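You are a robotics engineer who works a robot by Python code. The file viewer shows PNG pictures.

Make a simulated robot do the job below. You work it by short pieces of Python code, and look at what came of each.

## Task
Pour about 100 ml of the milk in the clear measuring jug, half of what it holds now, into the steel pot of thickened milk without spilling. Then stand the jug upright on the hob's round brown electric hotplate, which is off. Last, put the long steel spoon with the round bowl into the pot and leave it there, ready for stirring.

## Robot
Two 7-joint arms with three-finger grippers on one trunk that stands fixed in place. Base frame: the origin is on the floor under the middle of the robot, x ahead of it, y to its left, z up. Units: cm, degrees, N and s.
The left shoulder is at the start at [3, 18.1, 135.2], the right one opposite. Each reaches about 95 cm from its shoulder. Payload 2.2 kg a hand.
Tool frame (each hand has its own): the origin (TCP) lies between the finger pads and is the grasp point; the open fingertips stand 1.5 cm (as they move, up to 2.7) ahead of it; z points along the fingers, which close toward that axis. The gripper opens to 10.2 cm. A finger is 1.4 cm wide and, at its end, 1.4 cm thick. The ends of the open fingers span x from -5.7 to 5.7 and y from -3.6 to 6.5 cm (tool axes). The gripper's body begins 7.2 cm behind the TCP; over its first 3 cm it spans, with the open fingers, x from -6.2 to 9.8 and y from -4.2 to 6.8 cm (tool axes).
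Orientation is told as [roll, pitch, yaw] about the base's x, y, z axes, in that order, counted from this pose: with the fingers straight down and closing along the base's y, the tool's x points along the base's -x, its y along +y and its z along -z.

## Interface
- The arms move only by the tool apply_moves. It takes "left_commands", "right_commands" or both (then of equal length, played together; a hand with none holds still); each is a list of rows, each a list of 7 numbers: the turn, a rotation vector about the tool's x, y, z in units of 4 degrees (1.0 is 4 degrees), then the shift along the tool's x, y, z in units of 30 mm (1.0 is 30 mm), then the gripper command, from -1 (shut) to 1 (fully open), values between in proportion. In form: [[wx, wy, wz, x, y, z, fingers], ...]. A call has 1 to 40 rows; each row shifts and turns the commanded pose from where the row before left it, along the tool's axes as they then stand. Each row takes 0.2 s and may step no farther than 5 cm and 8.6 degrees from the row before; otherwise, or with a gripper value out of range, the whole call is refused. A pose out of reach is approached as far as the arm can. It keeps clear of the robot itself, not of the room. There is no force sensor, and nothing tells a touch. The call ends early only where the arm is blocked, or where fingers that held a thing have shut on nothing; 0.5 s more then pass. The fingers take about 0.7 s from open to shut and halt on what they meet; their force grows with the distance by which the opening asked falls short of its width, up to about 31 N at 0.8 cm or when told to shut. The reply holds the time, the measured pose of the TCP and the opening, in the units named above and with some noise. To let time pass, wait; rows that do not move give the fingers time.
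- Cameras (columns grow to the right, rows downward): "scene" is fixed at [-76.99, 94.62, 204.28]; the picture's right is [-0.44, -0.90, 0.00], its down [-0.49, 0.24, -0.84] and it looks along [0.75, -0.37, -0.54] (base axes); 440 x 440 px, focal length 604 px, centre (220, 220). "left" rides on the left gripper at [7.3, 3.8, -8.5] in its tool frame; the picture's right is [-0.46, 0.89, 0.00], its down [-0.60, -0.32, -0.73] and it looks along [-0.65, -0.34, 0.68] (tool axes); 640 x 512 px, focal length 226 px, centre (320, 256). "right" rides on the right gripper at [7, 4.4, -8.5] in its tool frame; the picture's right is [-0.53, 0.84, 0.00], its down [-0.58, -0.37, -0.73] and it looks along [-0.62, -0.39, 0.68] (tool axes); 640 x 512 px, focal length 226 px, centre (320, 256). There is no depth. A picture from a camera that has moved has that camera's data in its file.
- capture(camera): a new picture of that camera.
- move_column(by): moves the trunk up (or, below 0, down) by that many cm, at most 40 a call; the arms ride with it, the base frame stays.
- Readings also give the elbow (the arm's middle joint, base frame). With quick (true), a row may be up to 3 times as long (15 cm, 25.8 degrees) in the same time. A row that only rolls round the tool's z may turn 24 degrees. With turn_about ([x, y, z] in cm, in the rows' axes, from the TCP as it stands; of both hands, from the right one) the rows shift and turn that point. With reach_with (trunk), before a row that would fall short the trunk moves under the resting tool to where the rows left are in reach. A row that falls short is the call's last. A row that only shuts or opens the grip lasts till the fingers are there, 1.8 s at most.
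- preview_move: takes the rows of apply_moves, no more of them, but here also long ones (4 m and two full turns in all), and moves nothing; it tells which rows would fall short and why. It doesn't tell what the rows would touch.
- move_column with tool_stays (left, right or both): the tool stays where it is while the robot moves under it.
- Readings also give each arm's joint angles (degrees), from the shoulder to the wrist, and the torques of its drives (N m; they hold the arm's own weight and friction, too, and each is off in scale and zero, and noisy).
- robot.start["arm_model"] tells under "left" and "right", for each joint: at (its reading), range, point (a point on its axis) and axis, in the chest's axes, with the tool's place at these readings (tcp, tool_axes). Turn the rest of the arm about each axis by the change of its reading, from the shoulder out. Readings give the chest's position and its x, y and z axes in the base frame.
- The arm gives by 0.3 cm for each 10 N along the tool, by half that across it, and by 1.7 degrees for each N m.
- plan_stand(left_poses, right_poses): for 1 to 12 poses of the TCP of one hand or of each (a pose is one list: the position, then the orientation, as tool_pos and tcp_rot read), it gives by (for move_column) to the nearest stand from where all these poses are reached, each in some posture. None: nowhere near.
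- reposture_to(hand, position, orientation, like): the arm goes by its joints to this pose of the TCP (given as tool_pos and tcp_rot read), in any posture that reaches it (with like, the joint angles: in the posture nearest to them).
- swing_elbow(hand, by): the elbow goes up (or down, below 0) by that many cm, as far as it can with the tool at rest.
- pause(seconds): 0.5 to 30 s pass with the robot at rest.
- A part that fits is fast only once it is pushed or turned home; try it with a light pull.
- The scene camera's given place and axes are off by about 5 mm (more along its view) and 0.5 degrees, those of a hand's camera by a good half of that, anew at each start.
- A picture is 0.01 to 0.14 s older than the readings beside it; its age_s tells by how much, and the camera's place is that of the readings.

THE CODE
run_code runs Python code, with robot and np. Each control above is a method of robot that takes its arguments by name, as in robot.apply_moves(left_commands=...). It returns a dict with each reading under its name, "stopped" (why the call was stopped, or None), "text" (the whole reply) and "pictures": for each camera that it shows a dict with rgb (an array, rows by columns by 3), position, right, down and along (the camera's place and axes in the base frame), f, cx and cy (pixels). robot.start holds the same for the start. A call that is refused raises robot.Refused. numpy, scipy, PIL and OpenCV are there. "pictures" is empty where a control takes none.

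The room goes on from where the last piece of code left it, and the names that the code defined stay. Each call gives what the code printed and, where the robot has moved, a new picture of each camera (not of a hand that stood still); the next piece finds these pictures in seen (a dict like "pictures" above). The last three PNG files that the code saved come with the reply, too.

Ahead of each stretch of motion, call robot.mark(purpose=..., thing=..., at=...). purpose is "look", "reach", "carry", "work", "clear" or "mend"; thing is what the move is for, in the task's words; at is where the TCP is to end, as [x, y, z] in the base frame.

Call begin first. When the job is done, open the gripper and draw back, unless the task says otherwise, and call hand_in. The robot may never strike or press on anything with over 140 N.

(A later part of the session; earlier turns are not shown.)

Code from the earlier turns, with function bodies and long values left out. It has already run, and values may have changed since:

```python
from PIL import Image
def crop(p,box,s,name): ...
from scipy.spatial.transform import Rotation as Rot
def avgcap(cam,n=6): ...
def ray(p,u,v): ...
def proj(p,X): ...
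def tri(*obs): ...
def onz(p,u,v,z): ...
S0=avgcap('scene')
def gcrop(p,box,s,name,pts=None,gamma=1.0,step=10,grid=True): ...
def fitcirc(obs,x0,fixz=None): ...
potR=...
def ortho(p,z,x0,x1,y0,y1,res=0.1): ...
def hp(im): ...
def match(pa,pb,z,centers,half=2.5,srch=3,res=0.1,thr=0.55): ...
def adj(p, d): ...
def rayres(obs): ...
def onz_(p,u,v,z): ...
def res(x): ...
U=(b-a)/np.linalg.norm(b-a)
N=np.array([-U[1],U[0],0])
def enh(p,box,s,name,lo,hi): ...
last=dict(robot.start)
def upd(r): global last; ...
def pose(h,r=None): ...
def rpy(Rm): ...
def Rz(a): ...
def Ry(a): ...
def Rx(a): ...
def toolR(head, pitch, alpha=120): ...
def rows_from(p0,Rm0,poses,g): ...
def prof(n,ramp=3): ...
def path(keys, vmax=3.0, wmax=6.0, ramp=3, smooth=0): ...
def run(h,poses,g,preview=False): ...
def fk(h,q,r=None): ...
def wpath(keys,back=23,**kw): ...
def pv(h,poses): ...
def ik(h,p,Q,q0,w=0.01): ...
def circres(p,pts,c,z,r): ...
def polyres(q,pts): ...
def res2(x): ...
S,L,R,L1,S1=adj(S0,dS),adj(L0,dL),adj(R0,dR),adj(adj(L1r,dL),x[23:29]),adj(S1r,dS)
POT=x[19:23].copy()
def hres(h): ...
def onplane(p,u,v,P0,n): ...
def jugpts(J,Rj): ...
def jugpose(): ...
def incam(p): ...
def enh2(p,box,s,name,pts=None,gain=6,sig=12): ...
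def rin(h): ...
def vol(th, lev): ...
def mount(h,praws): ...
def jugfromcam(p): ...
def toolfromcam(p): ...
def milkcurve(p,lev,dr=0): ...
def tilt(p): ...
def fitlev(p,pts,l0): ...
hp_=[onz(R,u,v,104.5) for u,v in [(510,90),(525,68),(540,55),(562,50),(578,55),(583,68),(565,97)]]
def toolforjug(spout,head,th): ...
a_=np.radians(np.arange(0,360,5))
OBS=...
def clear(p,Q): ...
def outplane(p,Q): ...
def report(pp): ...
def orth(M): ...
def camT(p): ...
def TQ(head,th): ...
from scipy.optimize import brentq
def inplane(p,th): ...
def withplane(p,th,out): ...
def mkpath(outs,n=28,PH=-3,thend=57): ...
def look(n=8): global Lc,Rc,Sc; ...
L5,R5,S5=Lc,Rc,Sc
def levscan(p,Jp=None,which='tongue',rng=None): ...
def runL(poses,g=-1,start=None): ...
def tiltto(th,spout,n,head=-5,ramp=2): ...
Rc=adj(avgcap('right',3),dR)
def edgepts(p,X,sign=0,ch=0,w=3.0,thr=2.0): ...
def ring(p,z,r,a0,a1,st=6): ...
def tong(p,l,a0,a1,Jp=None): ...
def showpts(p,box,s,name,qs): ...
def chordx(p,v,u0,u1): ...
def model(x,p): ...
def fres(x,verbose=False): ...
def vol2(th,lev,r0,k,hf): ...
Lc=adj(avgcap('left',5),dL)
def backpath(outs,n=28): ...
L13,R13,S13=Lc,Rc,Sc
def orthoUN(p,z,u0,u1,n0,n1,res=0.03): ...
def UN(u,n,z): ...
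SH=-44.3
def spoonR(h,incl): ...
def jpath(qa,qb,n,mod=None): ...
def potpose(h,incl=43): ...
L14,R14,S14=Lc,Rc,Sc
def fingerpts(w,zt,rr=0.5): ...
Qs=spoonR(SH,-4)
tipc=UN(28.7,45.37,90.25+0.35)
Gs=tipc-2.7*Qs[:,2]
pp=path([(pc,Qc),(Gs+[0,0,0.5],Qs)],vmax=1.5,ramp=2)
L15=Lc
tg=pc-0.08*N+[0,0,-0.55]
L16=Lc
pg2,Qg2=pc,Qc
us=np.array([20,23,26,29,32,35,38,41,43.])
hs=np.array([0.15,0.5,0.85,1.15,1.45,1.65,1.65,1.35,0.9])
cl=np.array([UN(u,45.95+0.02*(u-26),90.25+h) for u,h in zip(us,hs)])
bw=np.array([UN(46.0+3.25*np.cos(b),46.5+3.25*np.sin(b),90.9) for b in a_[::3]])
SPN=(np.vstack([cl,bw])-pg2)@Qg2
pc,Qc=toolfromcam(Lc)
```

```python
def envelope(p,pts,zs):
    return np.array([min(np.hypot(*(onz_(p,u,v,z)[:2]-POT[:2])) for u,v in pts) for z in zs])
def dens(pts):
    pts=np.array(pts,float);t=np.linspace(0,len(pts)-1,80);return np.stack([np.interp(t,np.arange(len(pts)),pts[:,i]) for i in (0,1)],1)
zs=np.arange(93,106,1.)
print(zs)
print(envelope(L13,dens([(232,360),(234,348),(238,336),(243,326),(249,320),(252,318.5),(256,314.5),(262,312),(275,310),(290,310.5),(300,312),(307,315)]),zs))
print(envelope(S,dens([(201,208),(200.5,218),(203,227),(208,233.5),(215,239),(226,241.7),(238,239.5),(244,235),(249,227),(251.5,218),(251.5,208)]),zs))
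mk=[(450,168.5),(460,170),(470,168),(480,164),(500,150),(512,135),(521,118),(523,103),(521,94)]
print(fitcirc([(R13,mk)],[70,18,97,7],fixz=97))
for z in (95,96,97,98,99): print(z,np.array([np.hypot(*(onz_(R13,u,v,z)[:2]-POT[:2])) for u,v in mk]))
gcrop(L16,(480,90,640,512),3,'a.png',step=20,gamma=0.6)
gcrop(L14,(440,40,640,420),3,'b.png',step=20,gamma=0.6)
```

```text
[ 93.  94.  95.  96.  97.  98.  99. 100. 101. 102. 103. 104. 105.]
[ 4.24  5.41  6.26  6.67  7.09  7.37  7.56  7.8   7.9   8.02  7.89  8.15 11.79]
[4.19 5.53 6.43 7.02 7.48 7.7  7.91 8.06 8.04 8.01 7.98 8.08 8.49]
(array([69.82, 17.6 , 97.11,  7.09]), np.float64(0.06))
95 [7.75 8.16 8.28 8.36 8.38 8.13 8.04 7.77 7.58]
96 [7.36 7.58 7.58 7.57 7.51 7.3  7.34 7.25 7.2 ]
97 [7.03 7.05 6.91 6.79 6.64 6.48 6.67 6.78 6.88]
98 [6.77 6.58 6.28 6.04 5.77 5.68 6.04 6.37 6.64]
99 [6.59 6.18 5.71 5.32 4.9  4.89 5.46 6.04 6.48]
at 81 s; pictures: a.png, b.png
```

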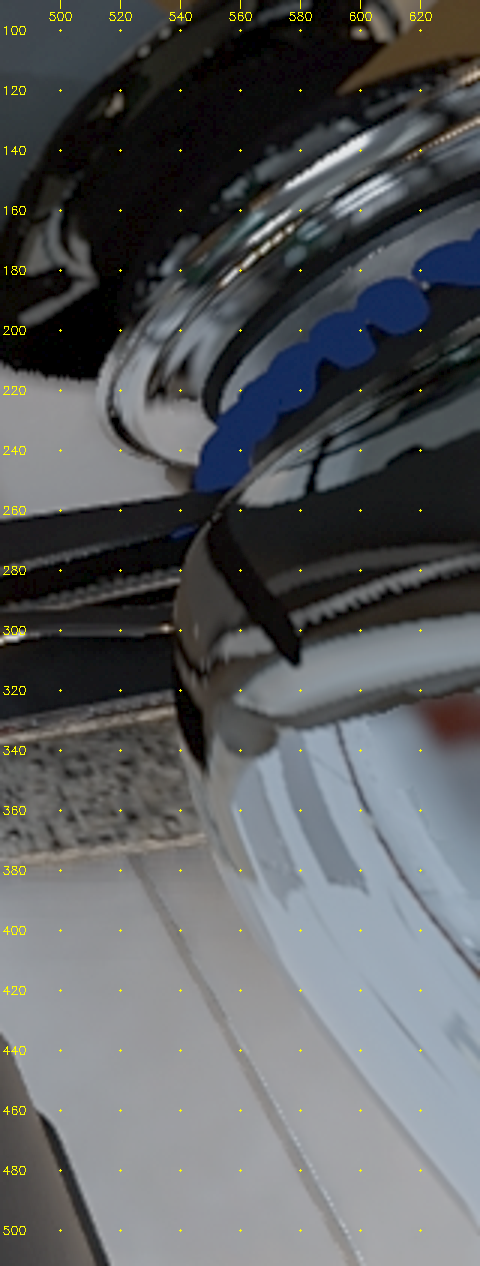

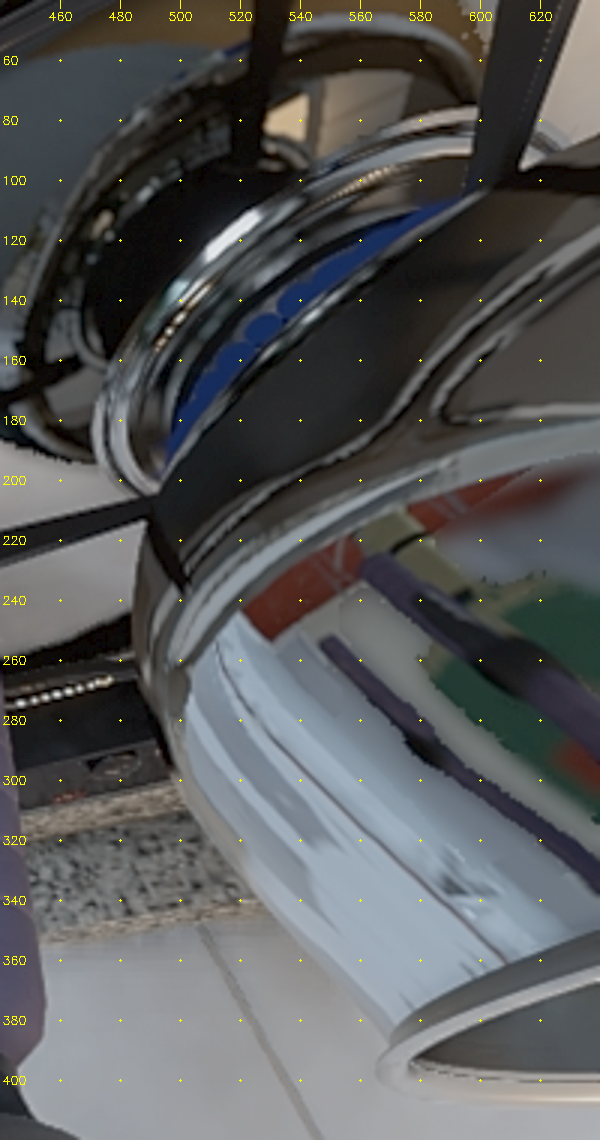

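```python
def pl(p,a,b):
    o,d1=ray(p,*a);_,d2=ray(p,*b);return o,np.cross(d1,d2)
for nm,X in [('L16xL14',onplane(L16,520,257.5,*pl(L14,(440,214.5),(488,204)))),('L16xR',onplane(L16,520,257.5,*pl(R13,(416,109.5),(438,115))))]: print(nm,X,X@U,X@N)
print(POT[:2]@U[:2],POT[:2]@N[:2])
print(envelope(L16,dens([(640,199),(610,215),(580,236),(556,254),(543,275),(537.5,297),(539,325),(548,365),(565,400),(590,440),(638,508)]),zs))
print(envelope(L14,dens([(640,84),(620,94),(600,103),(570,122),(540,147),(510,179),(492,205),(484,240),(488,272),(505,310),(535,350),(570,386)]),zs))
print(fitcirc([(L14,[(567,394),(575,384),(600,369),(638,354),(580,403),(610,405),(638,405)]),(L5,[(364,91),(380,69),(400,50),(420,38.5),(442,34),(462,40),(474,55),(478,80),(474,105),(464,130),(445,158),(420,181),(390,192),(370,188)]),(R,potR)],[70,18,105,7.7]))
```

```text
L16xL14 [64.23 13.67 93.24] 35.21305195776444 55.43488228317949
L16xR [65.31 13.22 92.65] 36.29415180500875 55.88690620485236
36.28737512447521 62.6584010223063
[ 4.22  6.21  6.97  7.44  7.82  8.16  8.34  8.44  9.    8.7   8.31  8.32 11.98]
[5.16 6.17 7.03 7.63 7.97 8.24 8.36 8.48 8.44 8.37 8.26 8.01 7.88]
(array([ 70.04,  17.86, 105.27,   7.9 ]), np.float64(0.15))
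at 81 s; pictures: none, as the robot has not moved
```

```python
PC=np.array([70.05,17.9,0])
prof_r=np.array([0,4.7,5.75,6.6,7.1,7.5,7.75,8.0]);prof_z=np.array([93.4,93.4,94.1,95.05,96,97,98,100])
under=np.array([UN(46.0+r_*np.cos(b),46.5+r_*np.sin(b),90.25+0.5*(r_/3.25)**2) for r_ in (0,1.5,2.5,3.25) for b in a_[::3]])
BW=(np.vstack([bw,under])-pg2)@Qg2
uu=np.arange(20,43,0.1);HL=(np.array([UN(u,45.95+0.02*(u-26),90.25+np.interp(u,us,hs)-0.25) for u in uu])-pg2)@Qg2
COM=(UN(36.5,46.2,91.3)-pg2)@Qg2;BC=(UN(46,46.5,90.9)-pg2)@Qg2
def rest(h,incl):
    Q=spoonR(h,incl);hv=Q@(BC-HL[80]);hv[2]=0;hv/=np.linalg.norm(hv)
    def put(s_):
        p=PC+hv*s_-Q@BC;X=BW@Q.T+p;p[2]+=(np.interp(np.hypot(*(X-PC)[:,:2].T),prof_r,prof_z)-X[:,2]).max();return p
    def gap(s_):
        X=HL@Q.T+put(s_);return np.interp(-7.6,(X-PC)@hv,X[:,2])-105.4
    s_=brentq(gap,-2,6);p=put(s_);return p,Q,hv,s_
for incl in range(26,50,2):
    p_,Q,hv,s_=rest(-75,incl);X=BW@Q.T+p_;print(incl,p_,round(s_,2),'com',round((p_+Q@COM-PC)@hv,2),round((p_+Q@COM)[2],2),'low',X[:,2].min().round(2),'tcp r',round((p_-PC)@hv,2),'front fingertip r,z',round((p_+Q@[-2.6,-1.5,2.7]-PC)@hv,2),round((p_+Q@[-2.6,-1.5,2.7])[2],2))
```

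```text
26 [ 66.95  26.92 108.74] 4.36 com -3.65 102.94 low 96.04 tcp r -9.52 front fingertip r,z -8.37 105.17
28 [ 66.99  26.74 108.77] 4.15 com -3.67 102.77 low 95.5 tcp r -9.33 front fingertip r,z -8.31 105.16
30 [ 67.04  26.57 108.8 ] 3.93 com -3.71 102.6 low 94.97 tcp r -9.15 front fingertip r,z -8.26 105.16
32 [ 67.06  26.49 108.87] 3.58 com -3.85 102.49 low 94.51 tcp r -9.08 front fingertip r,z -8.31 105.2
34 [ 67.08  26.41 108.94] 3.23 com -3.99 102.39 low 94.06 tcp r -8.99 front fingertip r,z -8.35 105.25
36 [ 67.07  26.42 109.09] 2.76 com -4.23 102.36 low 93.7 tcp r -9.0 front fingertip r,z -8.5 105.37
38 [ 67.06  26.47 109.27] 2.25 com -4.52 102.38 low 93.4 tcp r -9.05 front fingertip r,z -8.68 105.55
40 [ 66.96  26.81 109.74] 1.41 com -5.12 102.69 low 93.4 tcp r -9.41 front fingertip r,z -9.16 106.0
42 [ 66.88  27.06 110.18] 0.65 com -5.63 102.99 low 93.4 tcp r -9.68 front fingertip r,z -9.56 106.44
44 [ 66.83  27.25 110.61] -0.05 com -6.08 103.28 low 93.4 tcp r -9.87 front fingertip r,z -9.89 106.86
46 [ 66.79  27.37 111.01] -0.7 com -6.47 103.56 low 93.4 tcp r -10.0 front fingertip r,z -10.15 107.27
48 [ 66.77  27.44 111.39] -1.3 com -6.8 103.82 low 93.4 tcp r -10.07 front fingertip r,z -10.35 107.66
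at 81 s; pictures: none, as the robot has not moved
```

```python
pf,Qf,hv,s_=rest(-75,39);pf=pf+[0,0,0.35];print(pf,s_)
def bowlat(s_,z,h,incl):
    Q=spoonR(h,incl);return PC+hv*s_+[0,0,z]-Q@BC,Q
keys=[(pc,Qc),(np.array([53,15,110.5]),spoonR(-49,0)),(np.array([61,25,118.5]),spoonR(-64,21)),bowlat(1.0,108.5,-75,37),(pf+[0,0,3.5]-0.3*hv,Qf)]
pp=path(keys,vmax=2.8,wmax=5,smooth=1.2)
rimp=np.stack([PC[0]+7.8*np.cos(a_),PC[1]+7.8*np.sin(a_),np.full(len(a_),105.3)],1);OB2=np.vstack([OBS,2*np.r_[PC[:2],105]-np.array(hp_)])
for p_,Q in pp:
    X=np.vstack([BW,HL])@Q.T+p_;w=p_-22.85*Q[:,2]
    print(p_,p_+Q@BC,np.linalg.norm(X[:,None]-OB2[None],axis=2).min().round(1),'wrist',w,round(w@N,1))
print(pv('left',pp+[(pf,Qf),(pf-4*Qf[:,2],Qf)])['text'])
```

```text
[ 67.    26.65 109.86] 1.819718354424871
[52.3  11.76 99.81] [65.28  0.04 97.25] 7.4 wrist [ 51.23  12.9  122.61] 45.6
[ 52.39  12.18 101.18] [65.23  0.34 98.47] 6.7 wrist [ 51.47  13.18 123.99] 46.0
[ 52.54  12.85 103.42] [ 65.15   0.83 100.46] 6.1 wrist [ 51.84  13.62 126.24] 46.5
[ 52.71  13.63 105.99] [ 65.04   1.4  102.74] 6.2 wrist [ 52.27  14.12 128.83] 47.2
[ 52.95  14.47 108.5 ] [ 65.     2.04 104.97] 5.6 wrist [ 52.76  14.68 131.35] 48.0
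[ 53.62  15.66 110.61] [ 65.29   3.   106.59] 4.8 wrist [ 53.83  15.34 133.46] 49.2
[ 54.78  17.23 112.28] [ 65.69   4.3  107.15] 3.7 wrist [ 55.77  15.64 135.06] 50.8
[ 56.21  19.02 113.71] [ 66.31   5.92 107.49] 2.8 wrist [ 57.92  16.12 136.32] 52.6
[ 57.64  20.81 115.14] [ 66.89   7.63 107.85] 2.4 wrist [ 60.    16.58 137.48] 54.5
[ 59.07  22.59 116.57] [ 67.43   9.43 108.23] 2.2 wrist [ 62.01  17.04 138.54] 56.2
[ 60.5   24.19 117.9 ] [ 67.92  11.16 108.56] 1.9 wrist [ 63.93  17.3  139.41] 57.8
[ 61.91  25.38 119.  ] [ 68.45  12.62 108.66] 1.6 wrist [ 65.6   17.02 139.94] 58.7
[ 63.32  26.18 119.88] [ 69.    13.84 108.58] 1.7 wrist [ 67.07  16.31 140.14] 59.3
[ 64.72  26.9  120.72] [ 69.55  15.07 108.51] 2.6 wrist [ 68.45  15.56 140.2 ] 59.8
[ 65.91  27.46 121.  ] [ 69.89  16.23 107.94] 3.6 wrist [ 69.54  14.7  139.61] 59.9
[ 66.6   27.62 119.94] [ 70.22  16.75 106.49] 4.0 wrist [ 70.19  14.22 138.1 ] 60.1
[ 66.8   27.41 117.6 ] [ 70.39  16.68 104.02] 4.5 wrist [ 70.44  13.82 135.61] 60.0
[ 66.87  27.16 115.3 ] [ 70.42  16.55 101.62] 4.3 wrist [ 70.55  13.4  133.18] 59.8
[ 66.91  27.   113.89] [ 70.45  16.47 100.14] 3.4 wrist [ 70.62  13.14 131.68] 59.6
[ 66.93  26.94 113.36] [70.45 16.43 99.59] 3.0 wrist [ 70.65  13.05 131.12] 59.6
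every row is in reach
at 81 s; pictures: scene
```

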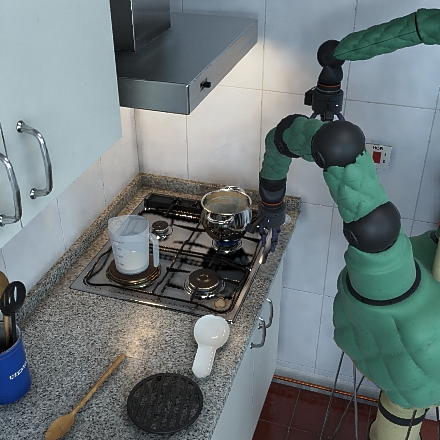

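```python
keys=[(pc,Qc),(np.array([53,15.5,111.5]),spoonR(-49,0)),(np.array([61,25.5,119.7]),spoonR(-64,21)),bowlat(0.8,109.3,-75,37),(pf+[0,0,3.5]-0.3*hv,Qf)]
pp=path(keys,vmax=2.8,wmax=5,smooth=1.2)
print(min(np.linalg.norm((np.vstack([BW,HL])@Q.T+p_)[:,None]-OB2[None],axis=2).min() for p_,Q in pp))
r=pv('left',pp+[(pf,Qf)]);print(r['text'])
if 'every row' in r['text']:
    robot.mark(purpose='carry',thing='long steel spoon',at=pf.tolist())
    runL(pp,start=(pc,Qc))
    look(6);L18,R18=Lc,Rc
    pc,Qc=toolfromcam(Lc);print(pc,pp[-1][0])
    gcrop(Lc,(160,20,560,420),3,'a.png',step=20,gamma=0.8,pts=np.vstack([SPN@Qc.T+pc,rimp]))
    gcrop(Rc,(400,20,640,256),5,'b.png',step=20,pts=np.vstack([SPN@Qc.T+pc,rimp]))
    gcrop(Sc,(150,120,290,260),7,'c.png',step=20,pts=SPN@Qc.T+pc)
```

```text
2.7380583158611103
every row is in reach
21 rows; stopped None t 85.7 [67.04, 26.68, 113.38] w 2.68 q [-3.2, 57.4, 33.4, 24.6, -56.1, 87.7, -55.2]
[ 67.06  26.67 113.46] [ 66.93  26.94 113.36]
at 86 s; pictures: scene, left, a.png, b.png, c.png
```

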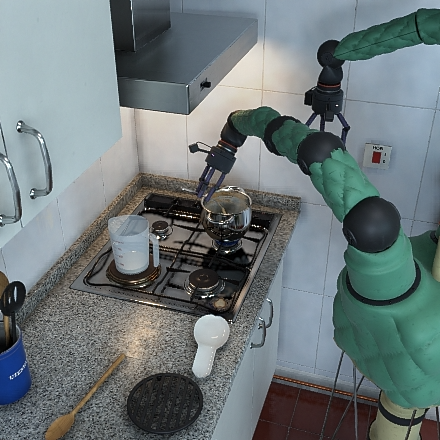

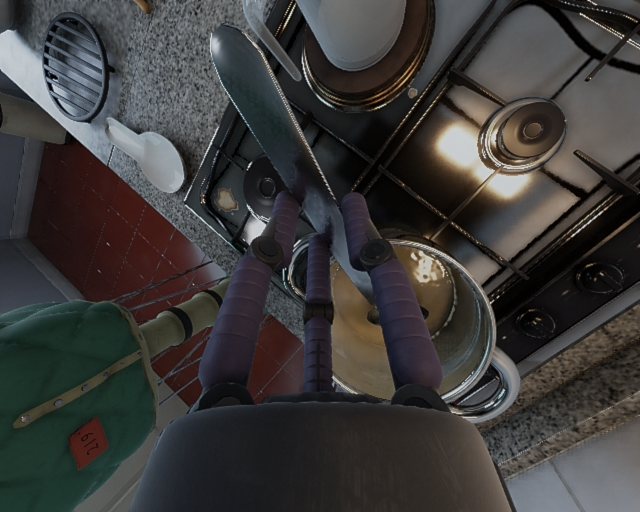

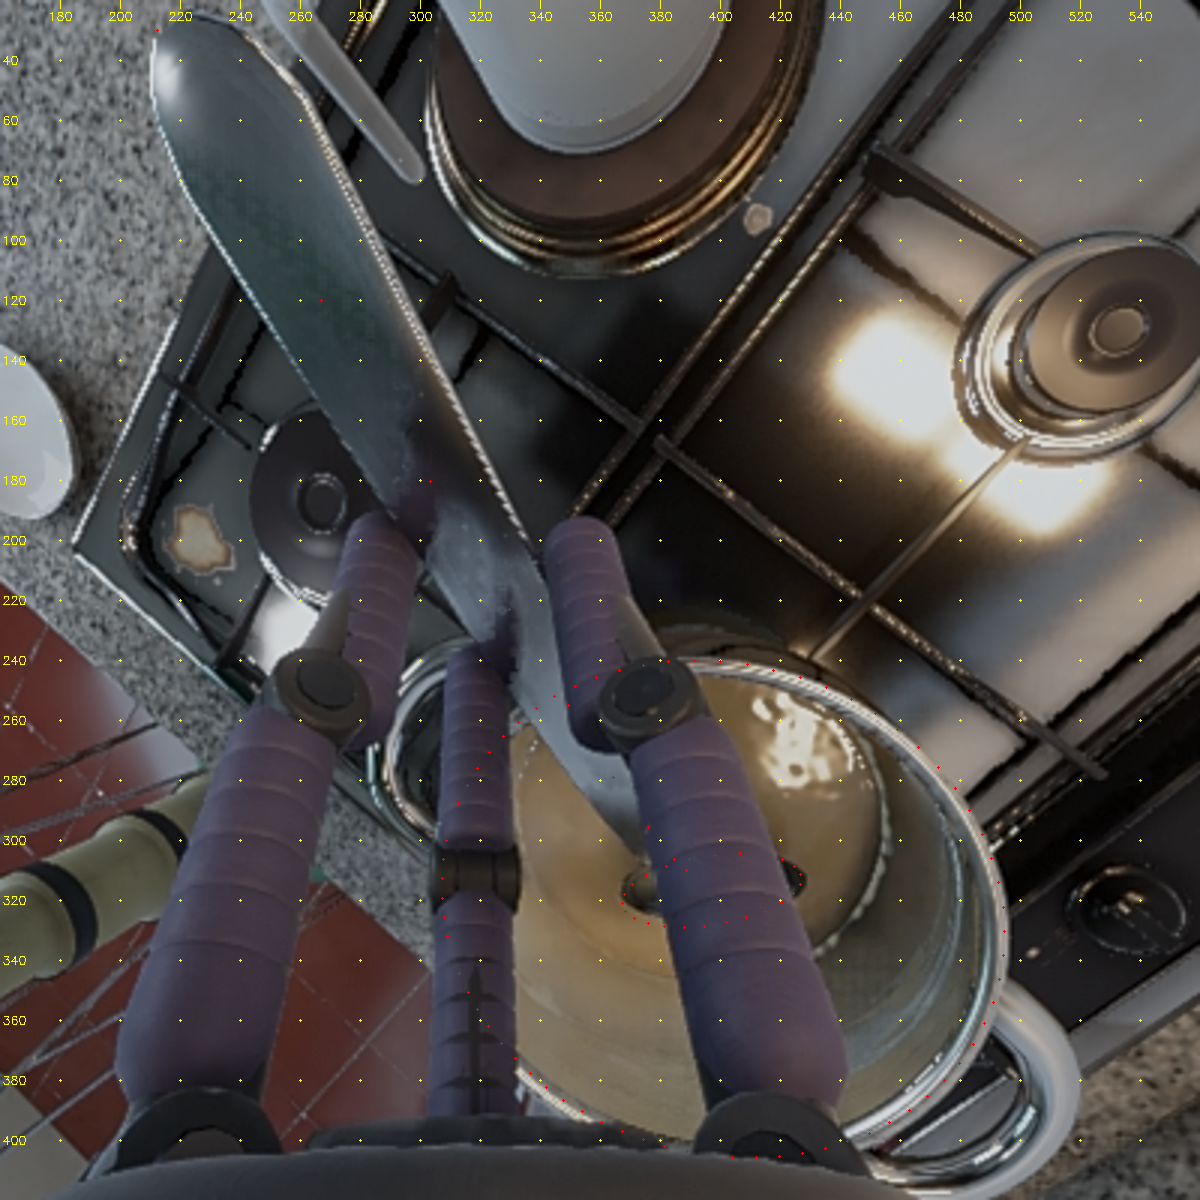

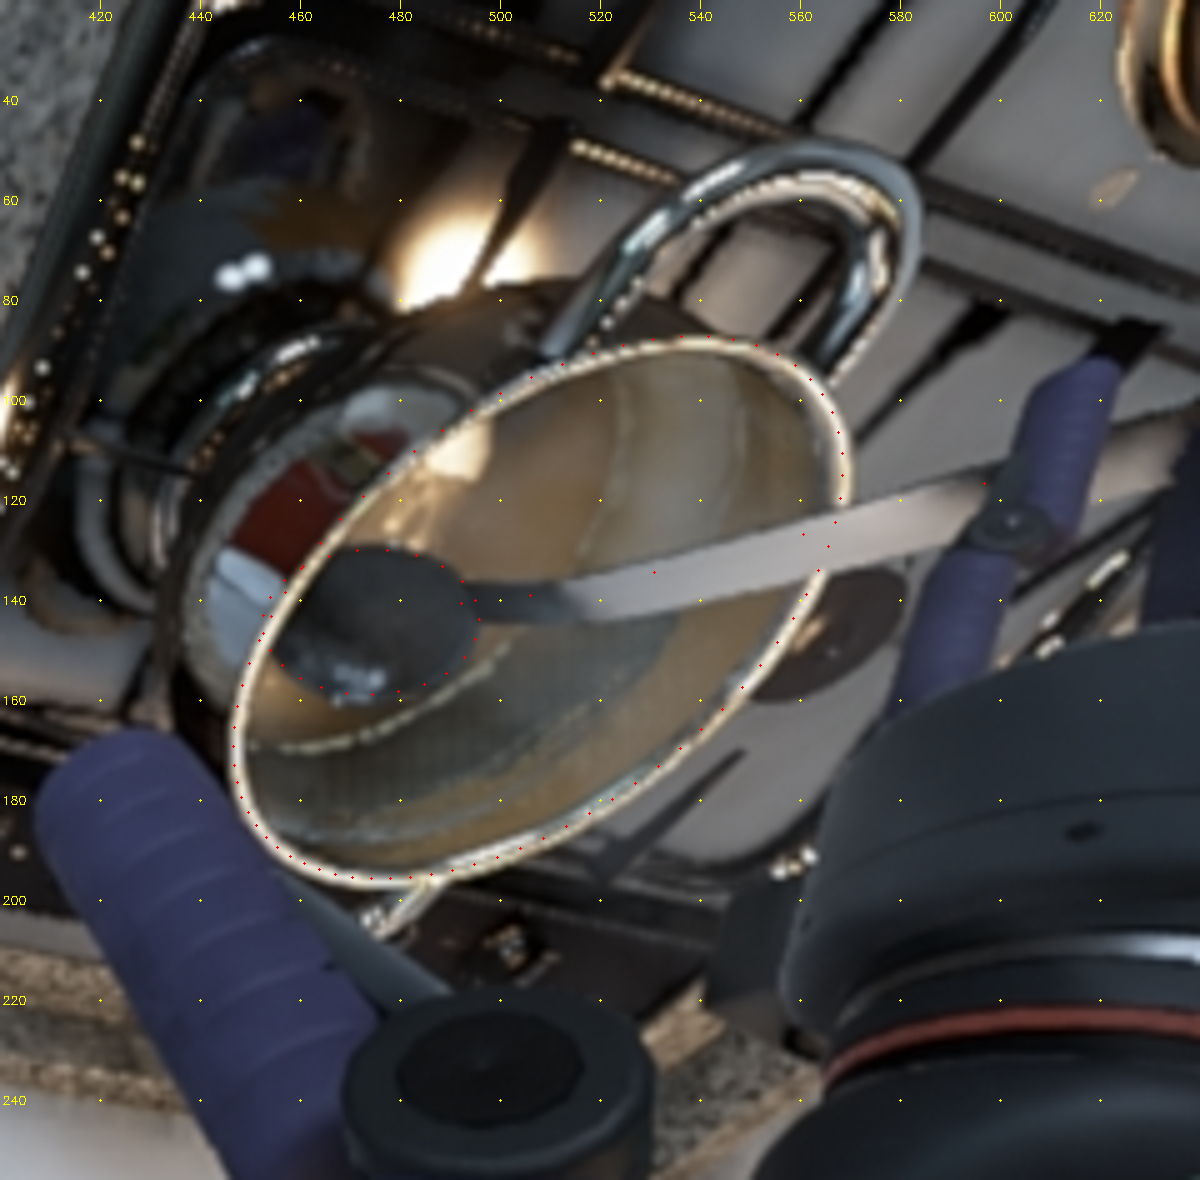

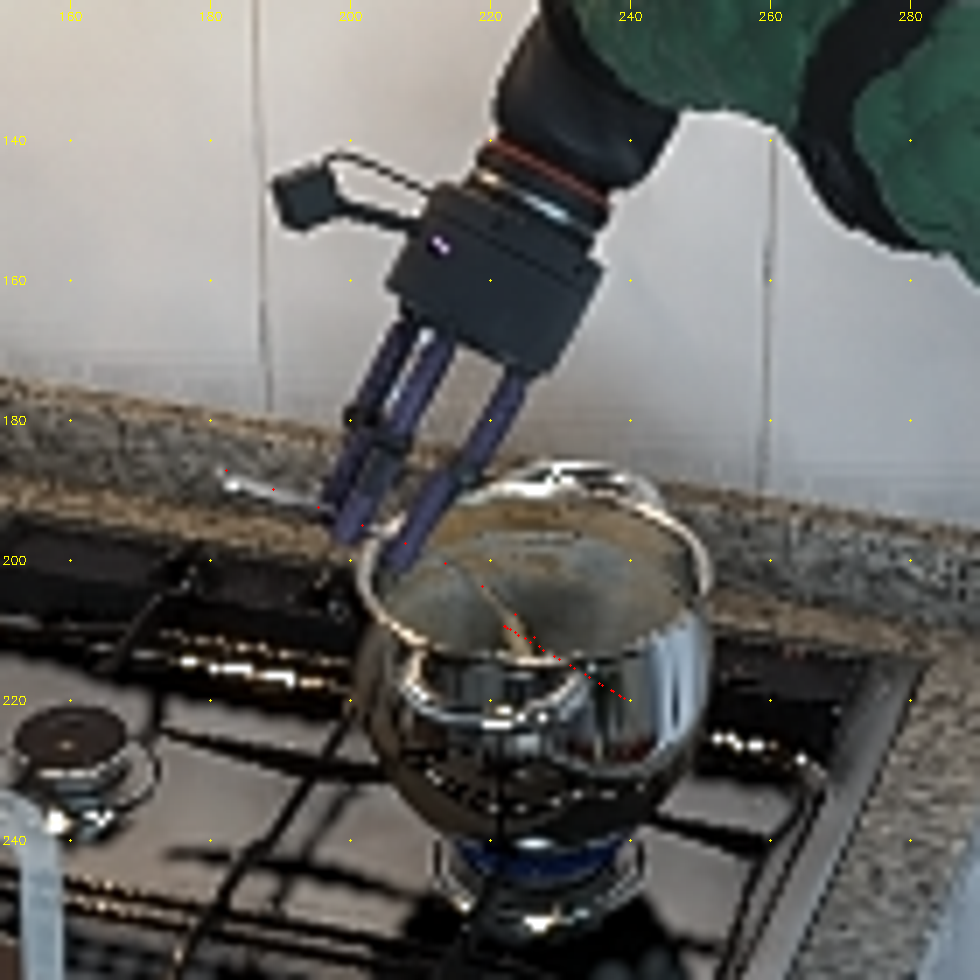

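```python
tg=pf+[0,0.1,0]
print(last['left_joint torques'])
runL([(pc+(tg-pc)*k,Qc) for k in (0.12,0.35,0.58,0.78,0.92,1)],start=(pc,Qc))
Qprev=Qc
look(6);L19,R19=Lc,Rc
pc,Qc=toolfromcam(Lc);print(pc,tg,np.degrees(Rot.from_matrix(Qprev.T@Qc).as_rotvec()),last['left_joint torques'])
gcrop(Lc,(160,20,560,420),3,'a.png',step=20,gamma=0.8,pts=np.vstack([SPN@Qc.T+pc,rimp]))
gcrop(Rc,(400,20,640,256),5,'b.png',step=20,pts=np.vstack([SPN@Qc.T+pc,rimp]))
gcrop(Sc,(150,120,290,260),7,'c.png',step=20,pts=SPN@Qc.T+pc)
```

```text
[-9.0, -25.32, -15.45, -8.09, -1.04, 0.77, -0.18]
6 rows; stopped None t 87.3 [66.95, 26.77, 109.95] w 2.68 q [-2.0, 60.8, 32.9, 23.9, -56.3, 85.4, -53.9]
[ 66.85  26.78 109.9 ] [ 67.    26.75 109.86] [ 0.15 -0.48 -0.01] [-8.77, -23.53, -13.65, -7.15, -0.88, 0.6, -0.26]
at 89 s; pictures: scene, left, a.png, b.png, c.png
```

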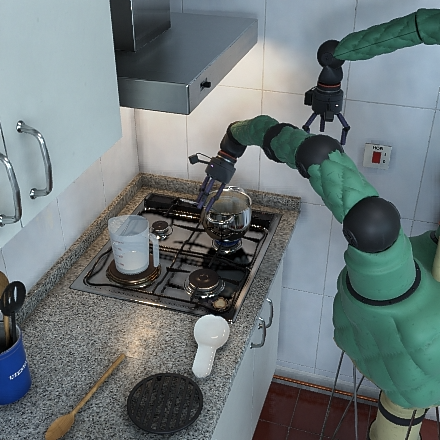

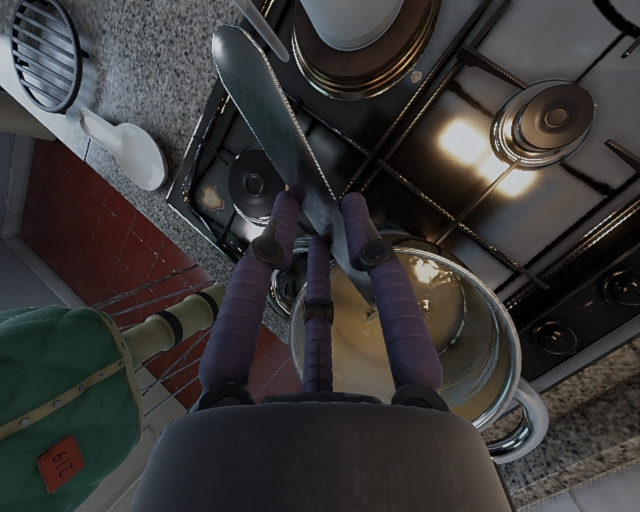

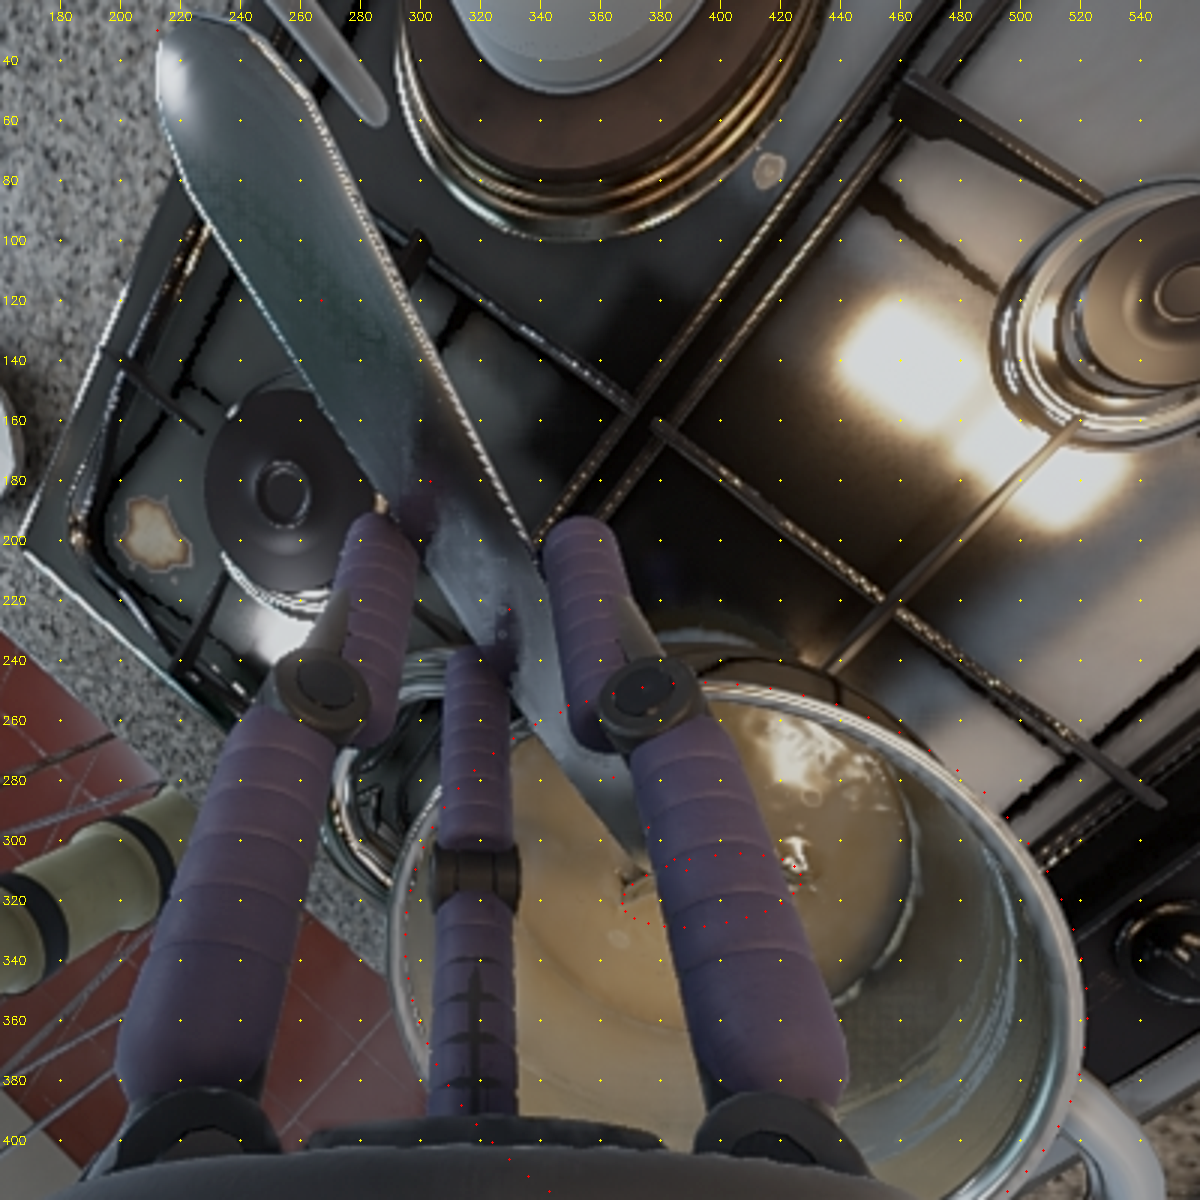

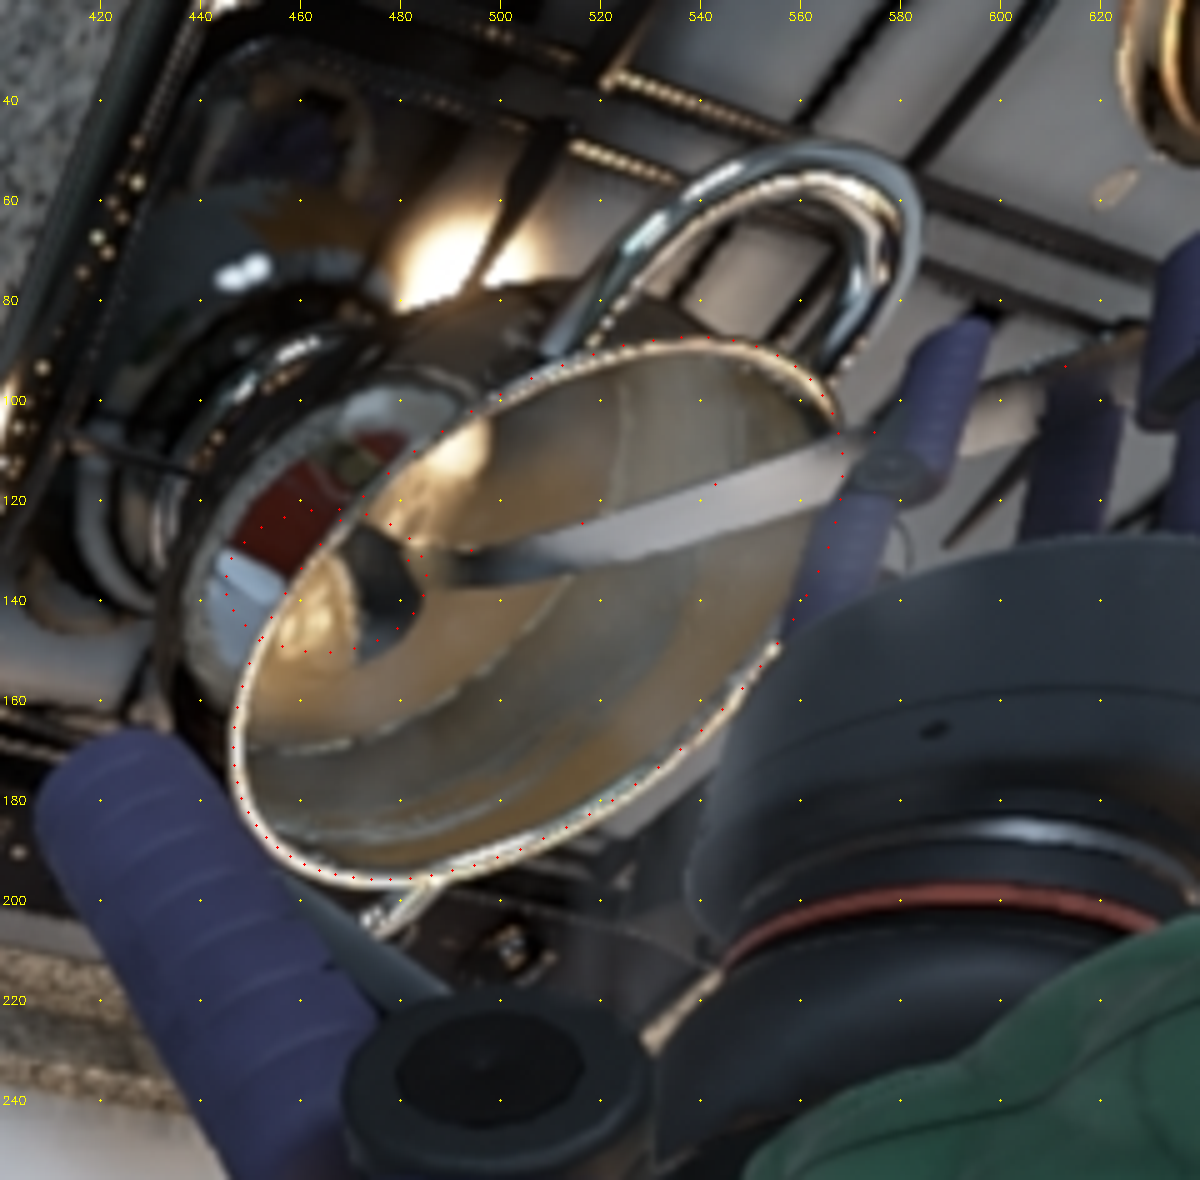

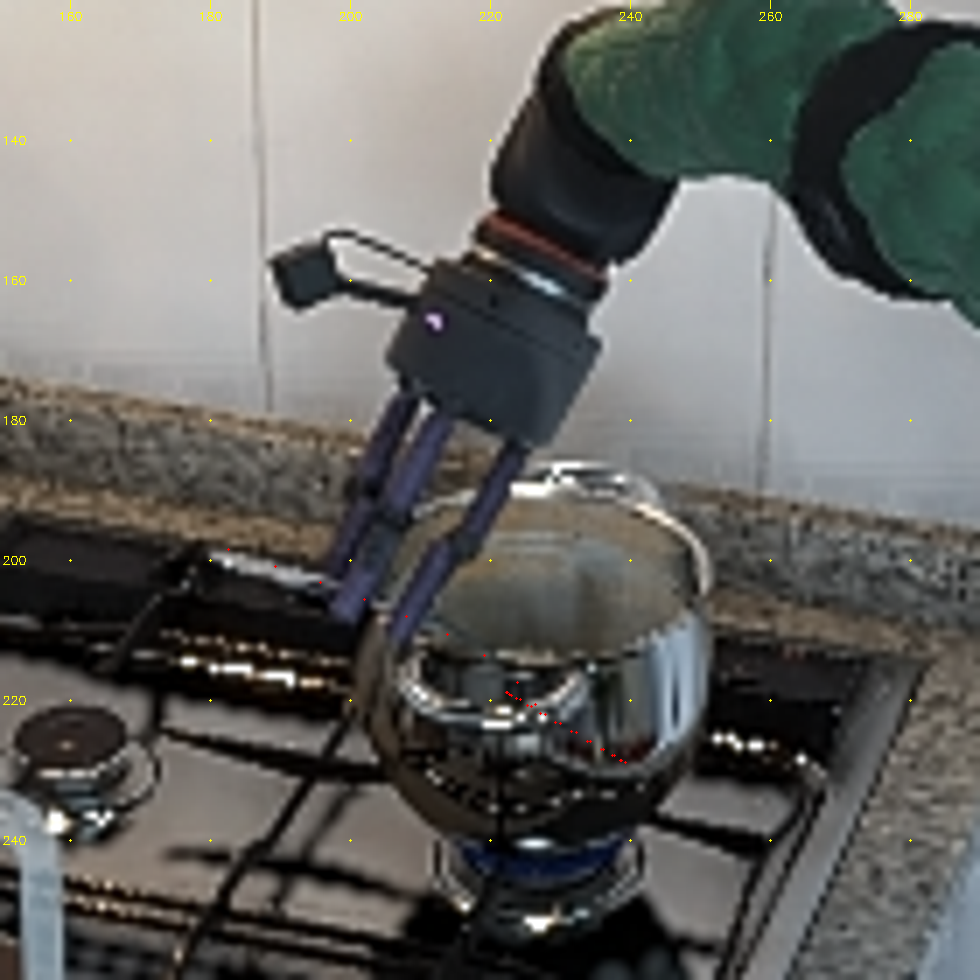

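```python
up=pc-2.5*Qc[:,2]+[0,0,3.0]
pp=[(pc,Qc)]*3+path([(pc,Qc),(up,Qc)],vmax=1.6,ramp=2)
r=pv('left',pp);print(r['text'])
robot.mark(purpose='clear',thing='long steel spoon',at=up.tolist())
runL(pp,g=-0.05,start=(pc,Qc))
look(4);L20,R20=Lc,Rc
gcrop(Lc,(160,20,560,420),3,'a.png',step=20,gamma=0.8)
gcrop(Rc,(400,20,640,256),5,'b.png',step=20,pts=np.vstack([SPN@Qc.T+pc,rimp]))
gcrop(Sc,(150,120,290,260),7,'c.png',step=20,pts=SPN@Qc.T+pc)
spoonW=SPN@Qc.T+pc
```

```text
every row is in reach
8 rows; stopped None t 92.0 [67.42, 25.19, 114.86] w 4.61 q [-4.8, 58.3, 32.5, 22.7, -55.6, 90.2, -55.9]
at 93 s; pictures: scene, left, a.png, b.png, c.png
```

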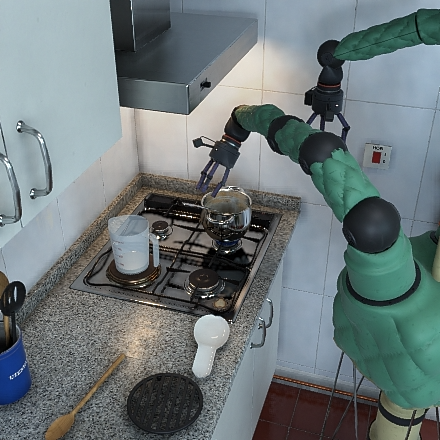

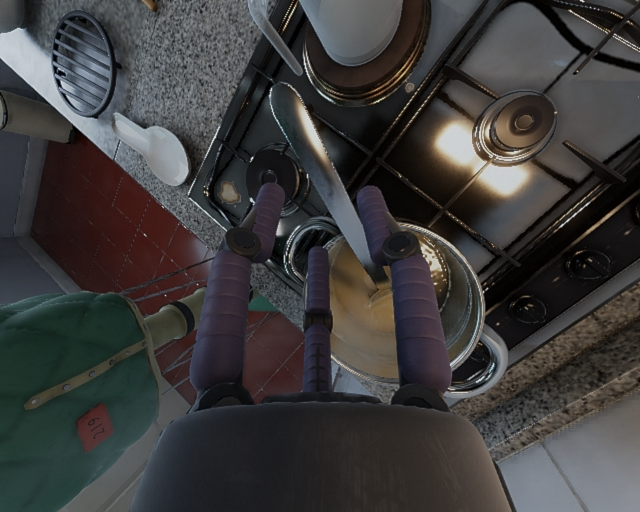

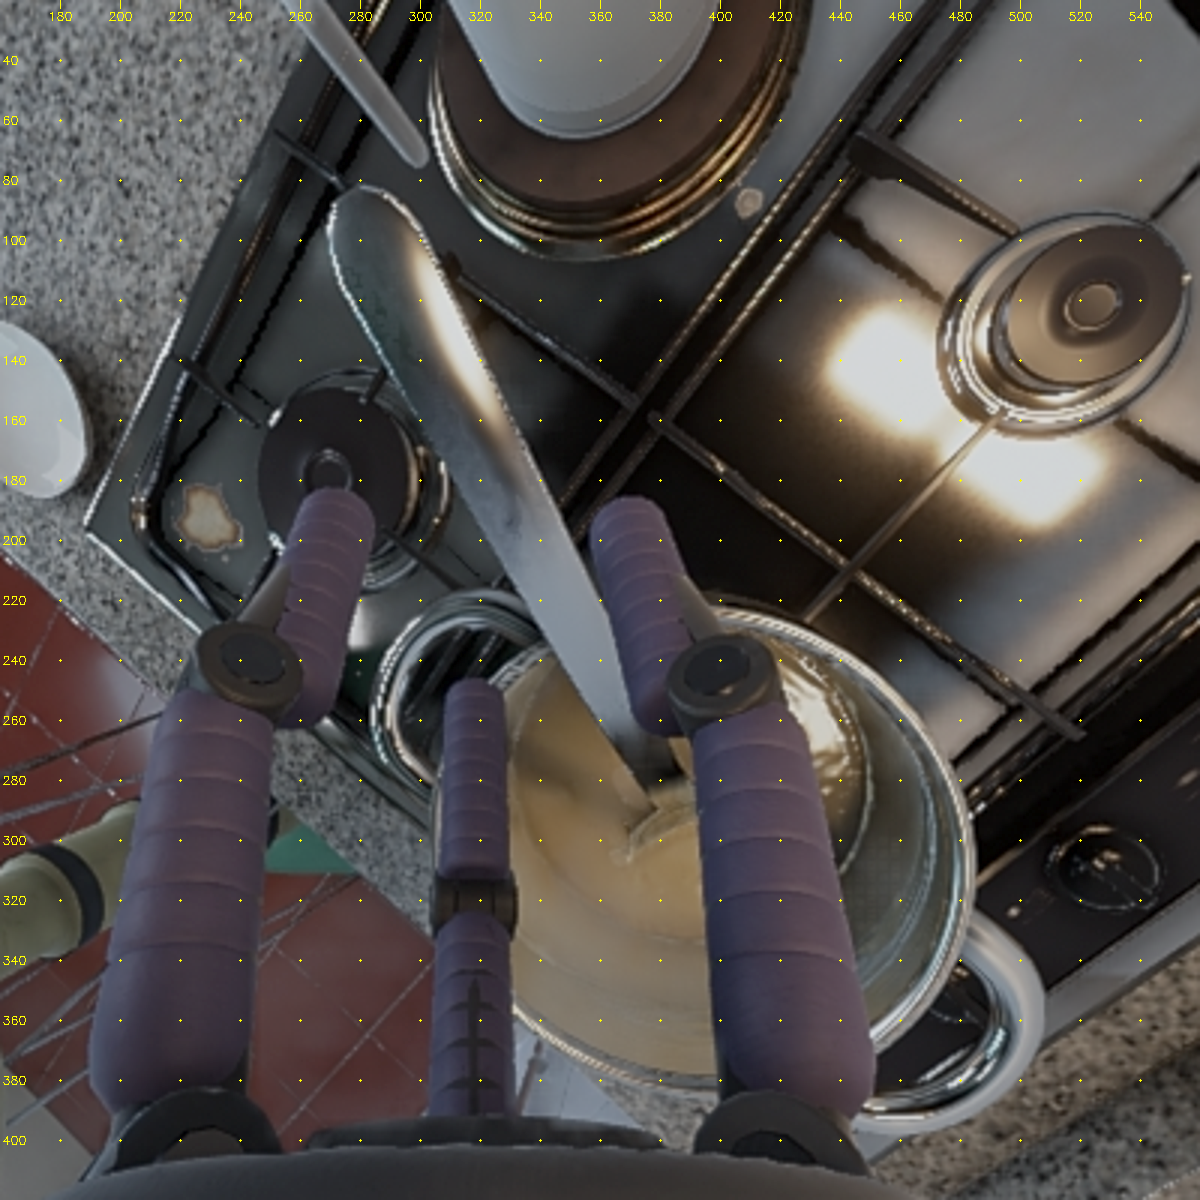

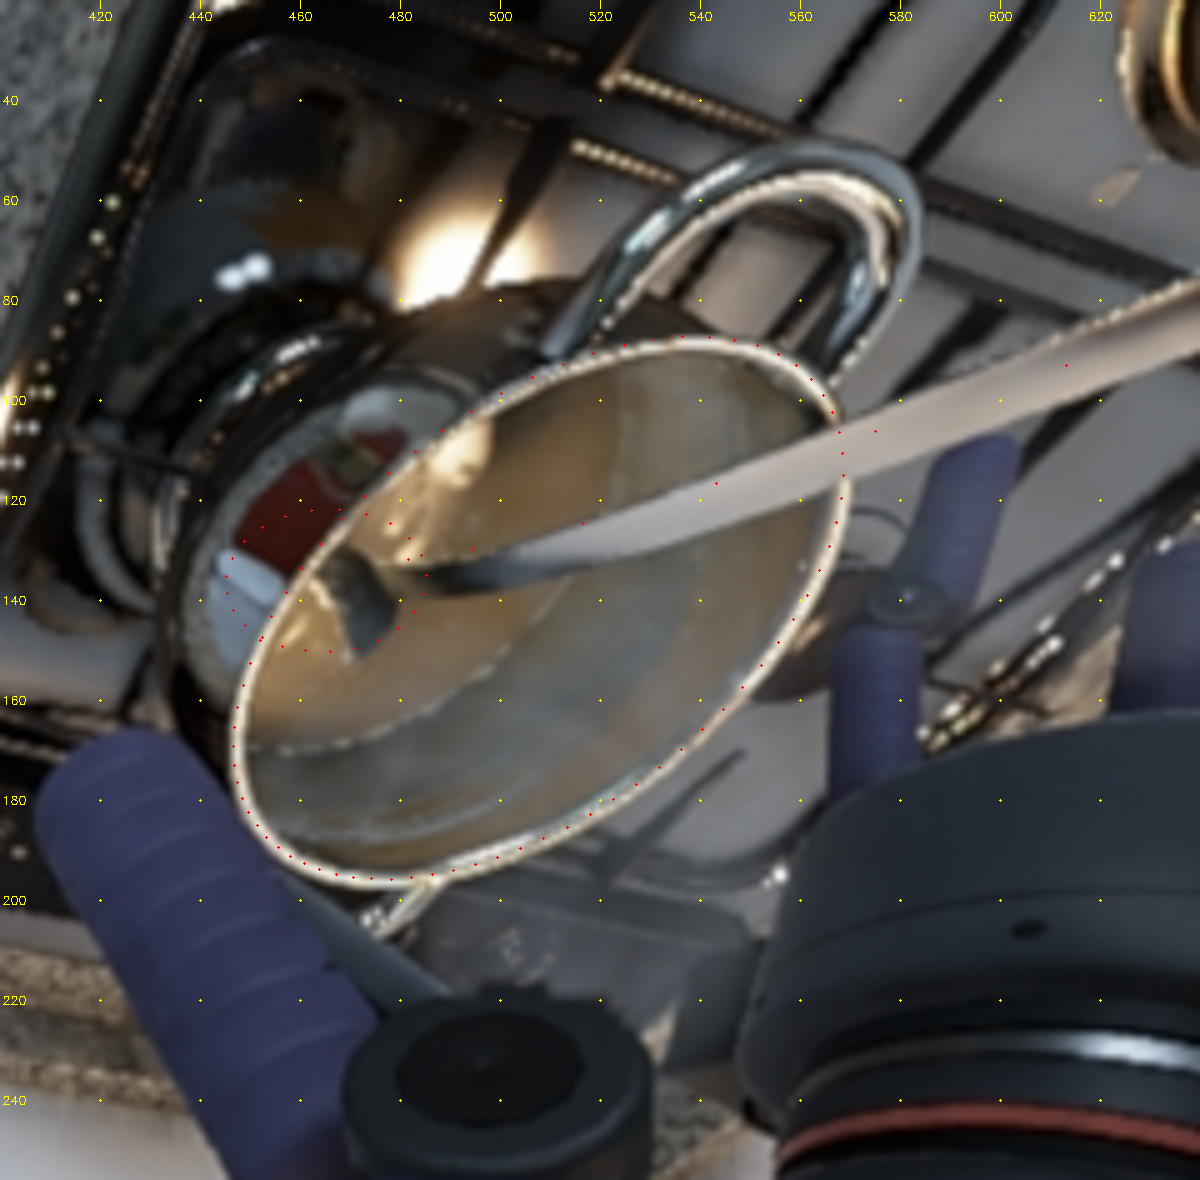

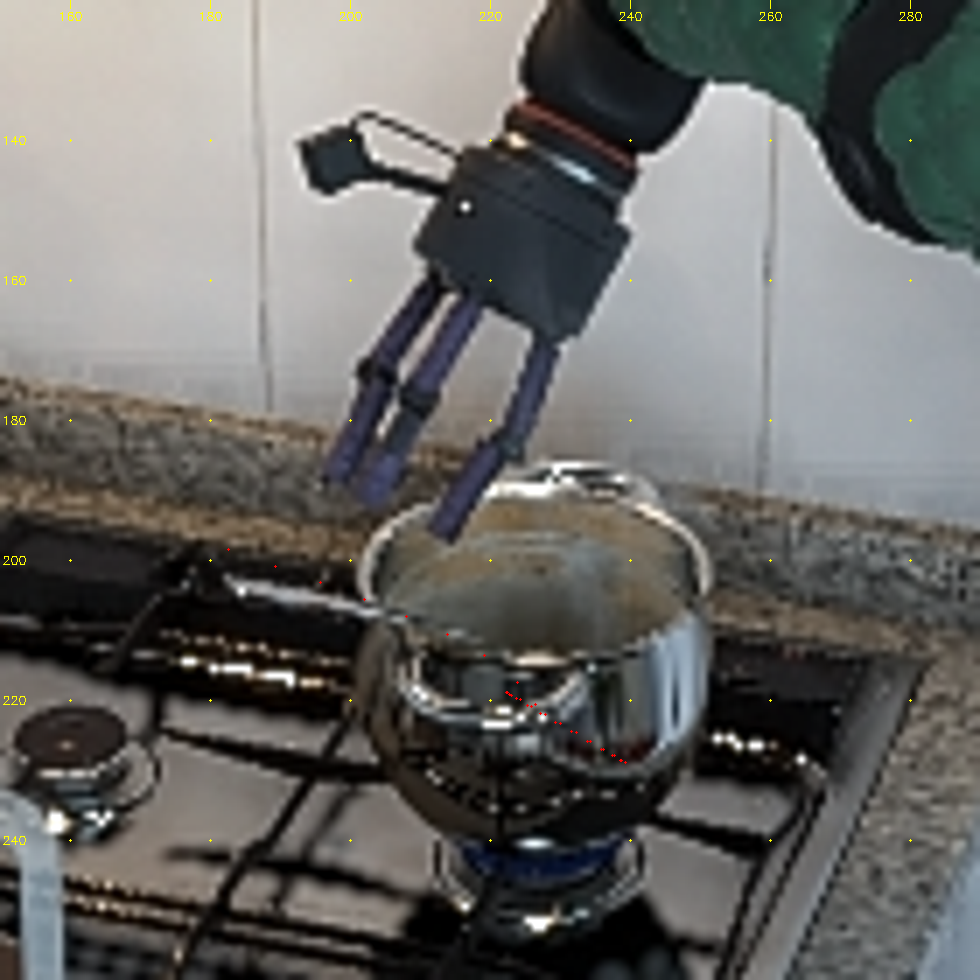

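```python
pc,Qc=toolfromcam(Lc)
pe=np.array([48,28,121.]);Qe=spoonR(-65,22)
pp=path([(pc,Qc),(pc+[-4,-1.5,3.5],Qc),(pe,Qe)],vmax=3,smooth=1)
r=pv('left',pp);print(r['text'])
if 'every row' in r['text']:
    robot.mark(purpose='clear',thing='long steel spoon',at=pe.tolist())
    runL(pp,g=np.clip(np.linspace(-0.5,1,len(pp)),-0.05,1),start=(pc,Qc))
    robot.pause(seconds=2)
    look(4)
    gcrop(Rc,(320,0,640,256),4,'b.png',grid=False)
    im=np.hstack([np.array(Image.fromarray(p_['rgb']).crop((0,160,320,440)).resize((800,700),Image.BICUBIC)) for p_ in (S0,Sc)]);Image.fromarray(im).save('c.png')
```

```text
every row is in reach
10 rows; stopped None t 95.3 [48.02, 28.03, 121.04] w 10.01 q [-0.8, -2.6, 65.4, 61.6, -41.7, 72.8, -43.5]
at 97 s; pictures: scene, left, b.png, c.png
```

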